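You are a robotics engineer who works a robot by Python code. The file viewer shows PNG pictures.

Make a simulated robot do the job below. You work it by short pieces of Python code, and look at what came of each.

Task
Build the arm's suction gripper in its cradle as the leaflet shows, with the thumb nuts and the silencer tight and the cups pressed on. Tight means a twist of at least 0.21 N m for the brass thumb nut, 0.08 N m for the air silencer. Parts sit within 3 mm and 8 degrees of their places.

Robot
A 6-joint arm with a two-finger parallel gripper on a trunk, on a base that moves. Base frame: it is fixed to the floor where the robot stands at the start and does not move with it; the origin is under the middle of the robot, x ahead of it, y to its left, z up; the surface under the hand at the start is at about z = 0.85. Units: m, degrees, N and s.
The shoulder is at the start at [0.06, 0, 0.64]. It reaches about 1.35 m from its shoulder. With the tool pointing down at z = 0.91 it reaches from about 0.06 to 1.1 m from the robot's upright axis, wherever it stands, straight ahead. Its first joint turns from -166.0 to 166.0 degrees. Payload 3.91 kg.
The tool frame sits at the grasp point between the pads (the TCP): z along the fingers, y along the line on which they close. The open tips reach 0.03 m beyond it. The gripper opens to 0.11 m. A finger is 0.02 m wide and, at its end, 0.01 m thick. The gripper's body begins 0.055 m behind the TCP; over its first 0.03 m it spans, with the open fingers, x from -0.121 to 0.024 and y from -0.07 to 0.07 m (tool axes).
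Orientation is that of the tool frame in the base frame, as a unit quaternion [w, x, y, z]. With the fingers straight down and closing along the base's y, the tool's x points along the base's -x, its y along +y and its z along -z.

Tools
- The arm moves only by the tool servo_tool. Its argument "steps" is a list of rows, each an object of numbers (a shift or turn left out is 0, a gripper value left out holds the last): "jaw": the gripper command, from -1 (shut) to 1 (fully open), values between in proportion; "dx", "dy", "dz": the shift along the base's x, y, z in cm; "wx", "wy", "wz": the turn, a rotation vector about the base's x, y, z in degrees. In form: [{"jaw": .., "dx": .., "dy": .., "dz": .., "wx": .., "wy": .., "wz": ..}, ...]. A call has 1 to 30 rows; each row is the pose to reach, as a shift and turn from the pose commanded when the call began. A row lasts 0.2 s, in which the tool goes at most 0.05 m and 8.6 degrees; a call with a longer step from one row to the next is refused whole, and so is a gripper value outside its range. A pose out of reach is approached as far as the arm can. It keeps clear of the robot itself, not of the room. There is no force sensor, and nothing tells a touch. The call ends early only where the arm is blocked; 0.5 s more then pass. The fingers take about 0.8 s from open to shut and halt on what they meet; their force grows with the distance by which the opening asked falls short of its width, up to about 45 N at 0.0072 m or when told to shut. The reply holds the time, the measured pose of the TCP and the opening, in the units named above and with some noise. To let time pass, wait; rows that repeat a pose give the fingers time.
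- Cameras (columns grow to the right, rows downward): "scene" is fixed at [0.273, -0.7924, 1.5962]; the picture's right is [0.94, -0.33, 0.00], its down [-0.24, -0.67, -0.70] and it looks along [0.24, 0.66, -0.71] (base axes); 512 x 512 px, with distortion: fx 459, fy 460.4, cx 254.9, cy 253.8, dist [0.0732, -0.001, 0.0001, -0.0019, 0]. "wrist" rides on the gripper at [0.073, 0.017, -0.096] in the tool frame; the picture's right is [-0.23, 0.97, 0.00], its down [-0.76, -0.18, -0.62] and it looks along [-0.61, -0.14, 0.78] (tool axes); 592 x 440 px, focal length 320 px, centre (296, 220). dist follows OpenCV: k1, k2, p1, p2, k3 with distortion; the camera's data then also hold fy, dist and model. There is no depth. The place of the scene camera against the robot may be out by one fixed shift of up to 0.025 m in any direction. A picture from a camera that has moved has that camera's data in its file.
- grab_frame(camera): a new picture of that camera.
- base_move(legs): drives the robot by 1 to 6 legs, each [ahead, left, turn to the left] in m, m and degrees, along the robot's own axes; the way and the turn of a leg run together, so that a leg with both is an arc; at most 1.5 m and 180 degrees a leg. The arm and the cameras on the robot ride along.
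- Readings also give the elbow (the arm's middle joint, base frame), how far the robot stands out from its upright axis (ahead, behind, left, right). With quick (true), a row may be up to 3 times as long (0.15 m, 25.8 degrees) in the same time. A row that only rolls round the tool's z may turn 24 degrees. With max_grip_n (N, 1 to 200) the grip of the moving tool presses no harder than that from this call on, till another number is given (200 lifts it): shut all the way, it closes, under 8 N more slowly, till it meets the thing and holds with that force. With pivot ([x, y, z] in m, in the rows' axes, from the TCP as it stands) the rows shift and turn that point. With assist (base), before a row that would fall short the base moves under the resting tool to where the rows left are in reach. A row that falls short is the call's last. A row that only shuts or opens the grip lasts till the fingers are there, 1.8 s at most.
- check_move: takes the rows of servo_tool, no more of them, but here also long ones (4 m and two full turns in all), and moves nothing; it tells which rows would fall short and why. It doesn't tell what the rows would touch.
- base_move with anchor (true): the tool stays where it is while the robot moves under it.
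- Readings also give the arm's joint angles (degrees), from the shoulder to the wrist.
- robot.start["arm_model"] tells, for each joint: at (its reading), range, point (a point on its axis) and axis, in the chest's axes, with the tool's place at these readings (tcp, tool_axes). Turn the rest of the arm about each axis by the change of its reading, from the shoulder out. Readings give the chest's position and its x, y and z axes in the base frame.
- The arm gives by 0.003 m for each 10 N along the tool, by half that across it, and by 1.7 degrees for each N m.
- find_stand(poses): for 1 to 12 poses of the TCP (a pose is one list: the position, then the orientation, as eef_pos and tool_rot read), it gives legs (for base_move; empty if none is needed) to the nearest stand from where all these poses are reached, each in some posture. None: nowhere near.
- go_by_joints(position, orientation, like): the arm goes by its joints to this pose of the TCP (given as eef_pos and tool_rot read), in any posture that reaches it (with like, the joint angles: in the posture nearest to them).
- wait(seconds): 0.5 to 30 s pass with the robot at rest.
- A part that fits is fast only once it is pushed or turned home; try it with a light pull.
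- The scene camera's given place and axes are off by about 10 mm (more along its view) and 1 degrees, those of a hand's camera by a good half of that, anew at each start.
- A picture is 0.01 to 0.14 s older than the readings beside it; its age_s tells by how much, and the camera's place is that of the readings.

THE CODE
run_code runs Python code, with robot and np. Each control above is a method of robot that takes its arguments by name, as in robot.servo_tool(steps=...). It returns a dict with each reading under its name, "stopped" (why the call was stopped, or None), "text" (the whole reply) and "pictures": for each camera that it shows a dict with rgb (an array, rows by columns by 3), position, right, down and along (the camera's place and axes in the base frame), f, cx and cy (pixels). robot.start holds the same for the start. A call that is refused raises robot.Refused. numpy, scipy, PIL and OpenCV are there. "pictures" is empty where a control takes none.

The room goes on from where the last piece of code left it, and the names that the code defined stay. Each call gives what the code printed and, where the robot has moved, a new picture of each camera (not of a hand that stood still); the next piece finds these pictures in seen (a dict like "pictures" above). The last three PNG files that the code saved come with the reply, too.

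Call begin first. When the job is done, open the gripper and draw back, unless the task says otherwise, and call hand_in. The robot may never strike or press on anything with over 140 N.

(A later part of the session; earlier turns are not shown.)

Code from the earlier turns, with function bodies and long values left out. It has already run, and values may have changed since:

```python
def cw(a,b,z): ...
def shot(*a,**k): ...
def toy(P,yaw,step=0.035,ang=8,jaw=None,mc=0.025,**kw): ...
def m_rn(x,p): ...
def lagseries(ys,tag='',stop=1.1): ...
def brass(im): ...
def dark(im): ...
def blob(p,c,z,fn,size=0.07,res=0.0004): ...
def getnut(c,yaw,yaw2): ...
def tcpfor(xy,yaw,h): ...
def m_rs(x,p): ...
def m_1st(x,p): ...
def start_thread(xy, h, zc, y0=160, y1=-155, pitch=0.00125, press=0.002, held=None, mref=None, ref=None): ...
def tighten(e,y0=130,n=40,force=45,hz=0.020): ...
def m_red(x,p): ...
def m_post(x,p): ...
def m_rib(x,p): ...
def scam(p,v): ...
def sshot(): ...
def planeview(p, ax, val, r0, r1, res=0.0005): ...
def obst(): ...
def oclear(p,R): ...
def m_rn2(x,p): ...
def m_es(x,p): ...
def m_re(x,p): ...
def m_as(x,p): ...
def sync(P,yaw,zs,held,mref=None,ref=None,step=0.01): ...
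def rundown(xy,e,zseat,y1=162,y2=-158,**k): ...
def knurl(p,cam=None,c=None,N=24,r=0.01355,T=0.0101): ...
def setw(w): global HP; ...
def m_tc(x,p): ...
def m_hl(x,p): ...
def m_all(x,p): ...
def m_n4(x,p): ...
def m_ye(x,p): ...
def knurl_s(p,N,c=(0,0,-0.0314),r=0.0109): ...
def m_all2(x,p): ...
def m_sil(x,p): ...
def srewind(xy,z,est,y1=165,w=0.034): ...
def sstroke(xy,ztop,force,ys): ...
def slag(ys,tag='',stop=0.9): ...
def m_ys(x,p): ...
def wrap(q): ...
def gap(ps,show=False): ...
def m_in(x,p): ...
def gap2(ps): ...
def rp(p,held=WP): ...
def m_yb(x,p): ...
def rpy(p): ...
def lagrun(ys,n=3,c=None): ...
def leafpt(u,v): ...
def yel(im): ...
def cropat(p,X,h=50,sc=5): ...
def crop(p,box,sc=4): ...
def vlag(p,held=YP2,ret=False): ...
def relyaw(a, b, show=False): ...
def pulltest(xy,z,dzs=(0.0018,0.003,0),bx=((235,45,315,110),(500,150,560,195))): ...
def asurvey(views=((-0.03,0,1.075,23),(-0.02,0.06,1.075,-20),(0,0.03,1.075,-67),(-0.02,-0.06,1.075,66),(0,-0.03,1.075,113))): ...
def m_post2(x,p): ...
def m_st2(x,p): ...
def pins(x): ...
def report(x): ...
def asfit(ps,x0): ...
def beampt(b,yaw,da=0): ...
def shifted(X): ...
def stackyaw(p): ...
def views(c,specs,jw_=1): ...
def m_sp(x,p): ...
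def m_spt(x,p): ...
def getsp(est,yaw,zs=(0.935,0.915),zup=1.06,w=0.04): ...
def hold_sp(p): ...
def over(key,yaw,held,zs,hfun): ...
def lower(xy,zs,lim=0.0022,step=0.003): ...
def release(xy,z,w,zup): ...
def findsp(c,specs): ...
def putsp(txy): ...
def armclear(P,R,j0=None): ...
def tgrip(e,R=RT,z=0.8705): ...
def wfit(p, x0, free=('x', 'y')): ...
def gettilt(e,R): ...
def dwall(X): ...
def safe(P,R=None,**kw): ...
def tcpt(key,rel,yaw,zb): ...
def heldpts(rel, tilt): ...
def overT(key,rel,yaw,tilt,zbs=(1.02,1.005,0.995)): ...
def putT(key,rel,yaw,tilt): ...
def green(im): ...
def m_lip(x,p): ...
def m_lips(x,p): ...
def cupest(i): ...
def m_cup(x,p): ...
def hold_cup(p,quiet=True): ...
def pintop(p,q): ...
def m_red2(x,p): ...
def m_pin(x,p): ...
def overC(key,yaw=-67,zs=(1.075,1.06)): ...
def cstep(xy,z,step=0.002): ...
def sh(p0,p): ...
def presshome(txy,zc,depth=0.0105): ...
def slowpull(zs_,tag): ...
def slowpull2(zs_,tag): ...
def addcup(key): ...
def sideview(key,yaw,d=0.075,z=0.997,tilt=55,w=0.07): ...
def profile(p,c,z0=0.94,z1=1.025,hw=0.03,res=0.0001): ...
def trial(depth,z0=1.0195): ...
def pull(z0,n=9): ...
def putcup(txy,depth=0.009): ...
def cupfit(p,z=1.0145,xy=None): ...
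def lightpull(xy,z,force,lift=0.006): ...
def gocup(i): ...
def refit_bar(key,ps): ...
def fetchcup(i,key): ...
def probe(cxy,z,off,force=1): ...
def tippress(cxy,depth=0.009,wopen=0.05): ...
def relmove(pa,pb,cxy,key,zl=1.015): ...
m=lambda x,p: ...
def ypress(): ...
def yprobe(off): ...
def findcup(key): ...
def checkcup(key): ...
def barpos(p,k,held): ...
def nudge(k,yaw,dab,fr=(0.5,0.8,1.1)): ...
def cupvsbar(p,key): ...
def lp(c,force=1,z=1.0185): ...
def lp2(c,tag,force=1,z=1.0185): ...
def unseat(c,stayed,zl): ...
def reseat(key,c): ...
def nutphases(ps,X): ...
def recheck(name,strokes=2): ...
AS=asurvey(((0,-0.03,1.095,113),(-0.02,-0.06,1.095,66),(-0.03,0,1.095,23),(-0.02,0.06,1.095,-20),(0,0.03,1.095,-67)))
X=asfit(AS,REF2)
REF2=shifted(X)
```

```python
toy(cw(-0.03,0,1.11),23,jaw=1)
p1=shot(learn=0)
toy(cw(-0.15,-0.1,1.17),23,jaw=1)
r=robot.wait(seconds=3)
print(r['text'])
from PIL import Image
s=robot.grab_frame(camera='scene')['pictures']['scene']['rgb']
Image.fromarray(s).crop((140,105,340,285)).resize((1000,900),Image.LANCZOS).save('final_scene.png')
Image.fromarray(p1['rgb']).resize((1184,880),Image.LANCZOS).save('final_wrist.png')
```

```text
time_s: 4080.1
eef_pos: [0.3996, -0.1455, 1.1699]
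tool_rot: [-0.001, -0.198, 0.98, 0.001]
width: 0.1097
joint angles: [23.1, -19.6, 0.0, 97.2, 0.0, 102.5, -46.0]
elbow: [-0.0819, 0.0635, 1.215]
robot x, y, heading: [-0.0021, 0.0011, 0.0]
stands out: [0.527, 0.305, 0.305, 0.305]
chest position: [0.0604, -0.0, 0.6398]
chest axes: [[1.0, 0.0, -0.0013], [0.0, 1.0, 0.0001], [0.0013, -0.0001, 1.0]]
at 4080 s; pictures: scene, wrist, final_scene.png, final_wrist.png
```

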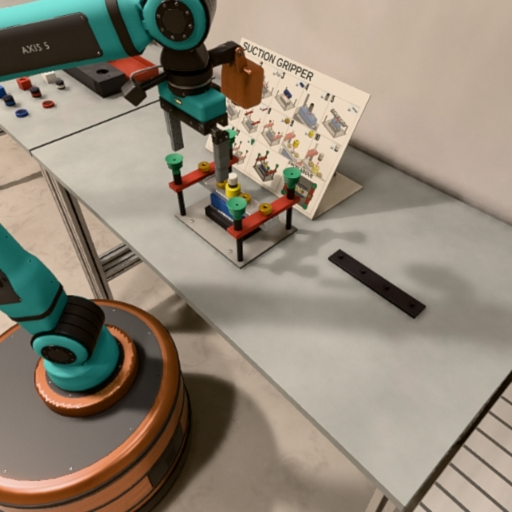

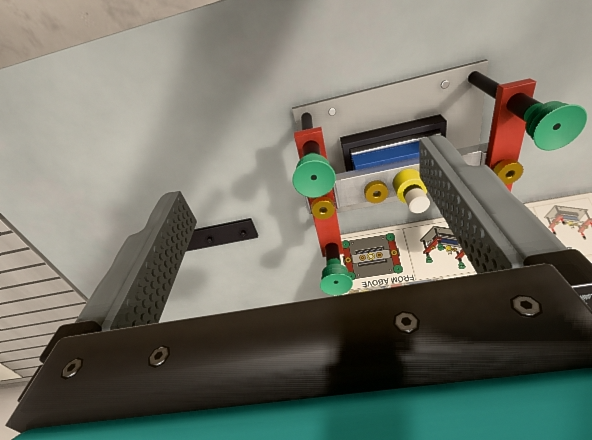

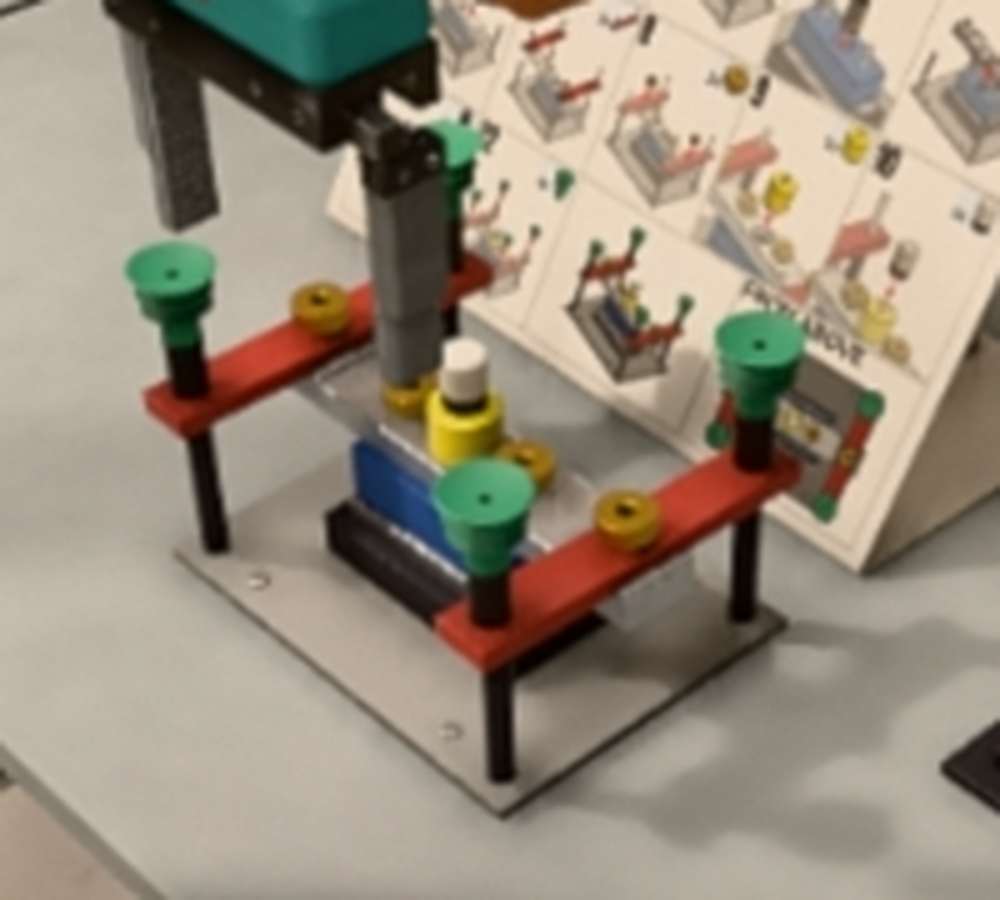

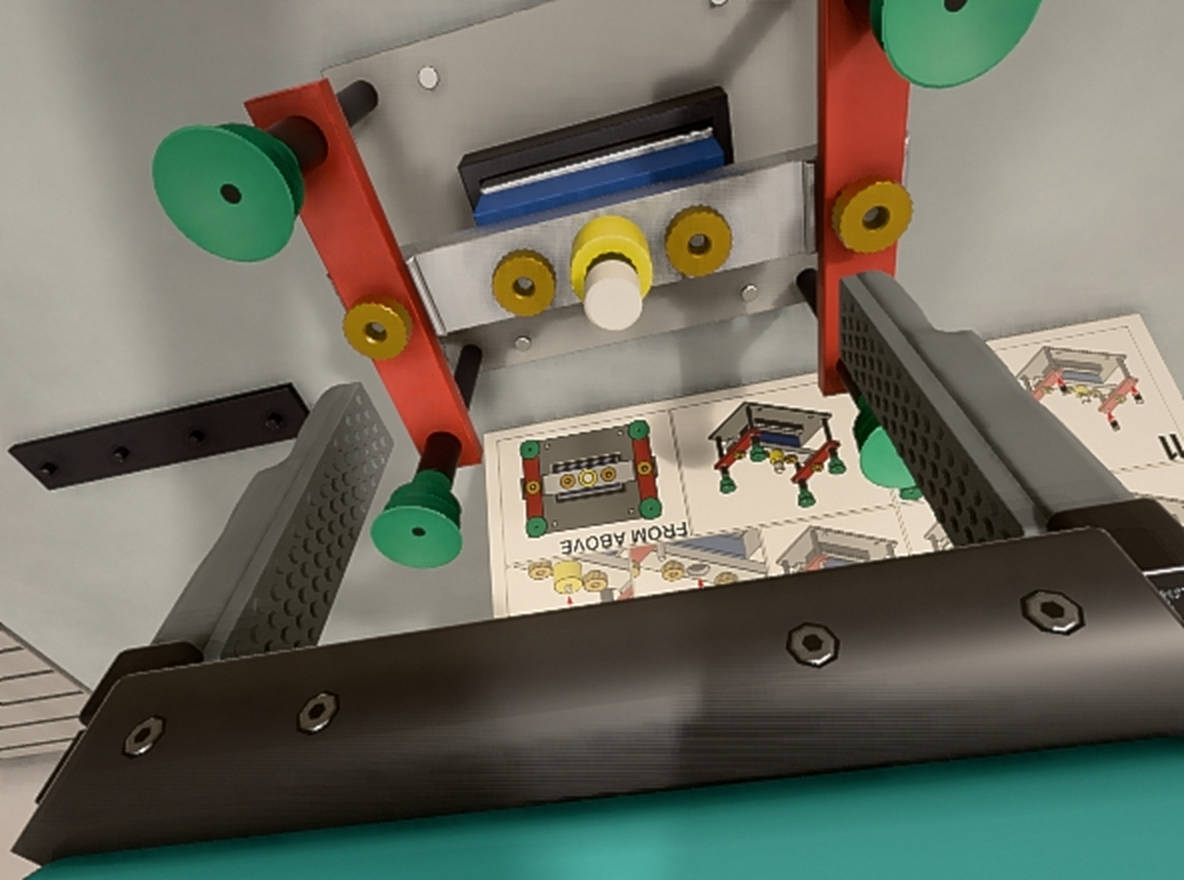

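```python
toy(cw(-0.17,0.02,1.24),23,jaw=1)
r=robot.wait(seconds=2);print(r['text'])
```

```text
time_s: 4083.8
eef_pos: [0.3341, -0.0424, 1.2414]
tool_rot: [-0.001, -0.198, 0.98, 0.001]
width: 0.1097
joint angles: [8.8, -25.3, 0.0, 93.0, 0.0, 112.4, -31.7]
elbow: [-0.1488, 0.0347, 1.1953]
robot x, y, heading: [-0.0021, 0.0011, 0.0]
stands out: [0.46, 0.305, 0.305, 0.305]
chest position: [0.061, -0.0006, 0.6407]
chest axes: [[1.0, 0.0, -0.0007], [0.0, 1.0, 0.0], [0.0007, 0.0, 1.0]]
at 4084 s; pictures: scene, wrist
```

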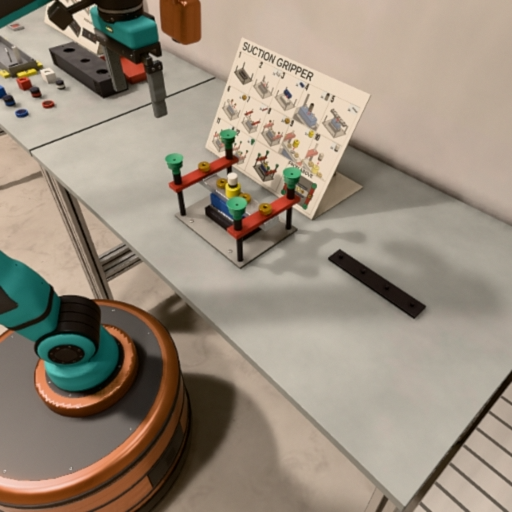

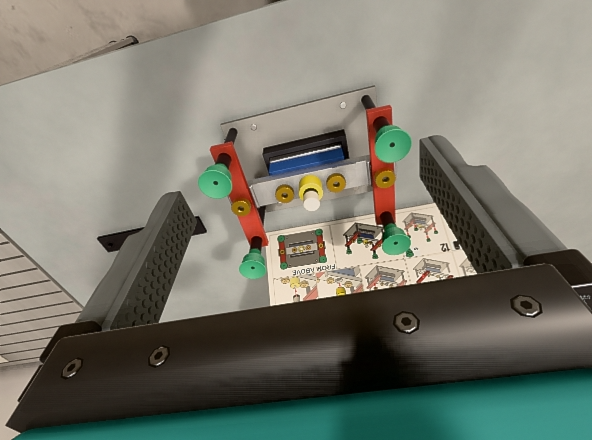

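Request:
hand_in()

```text
Handed in.
```

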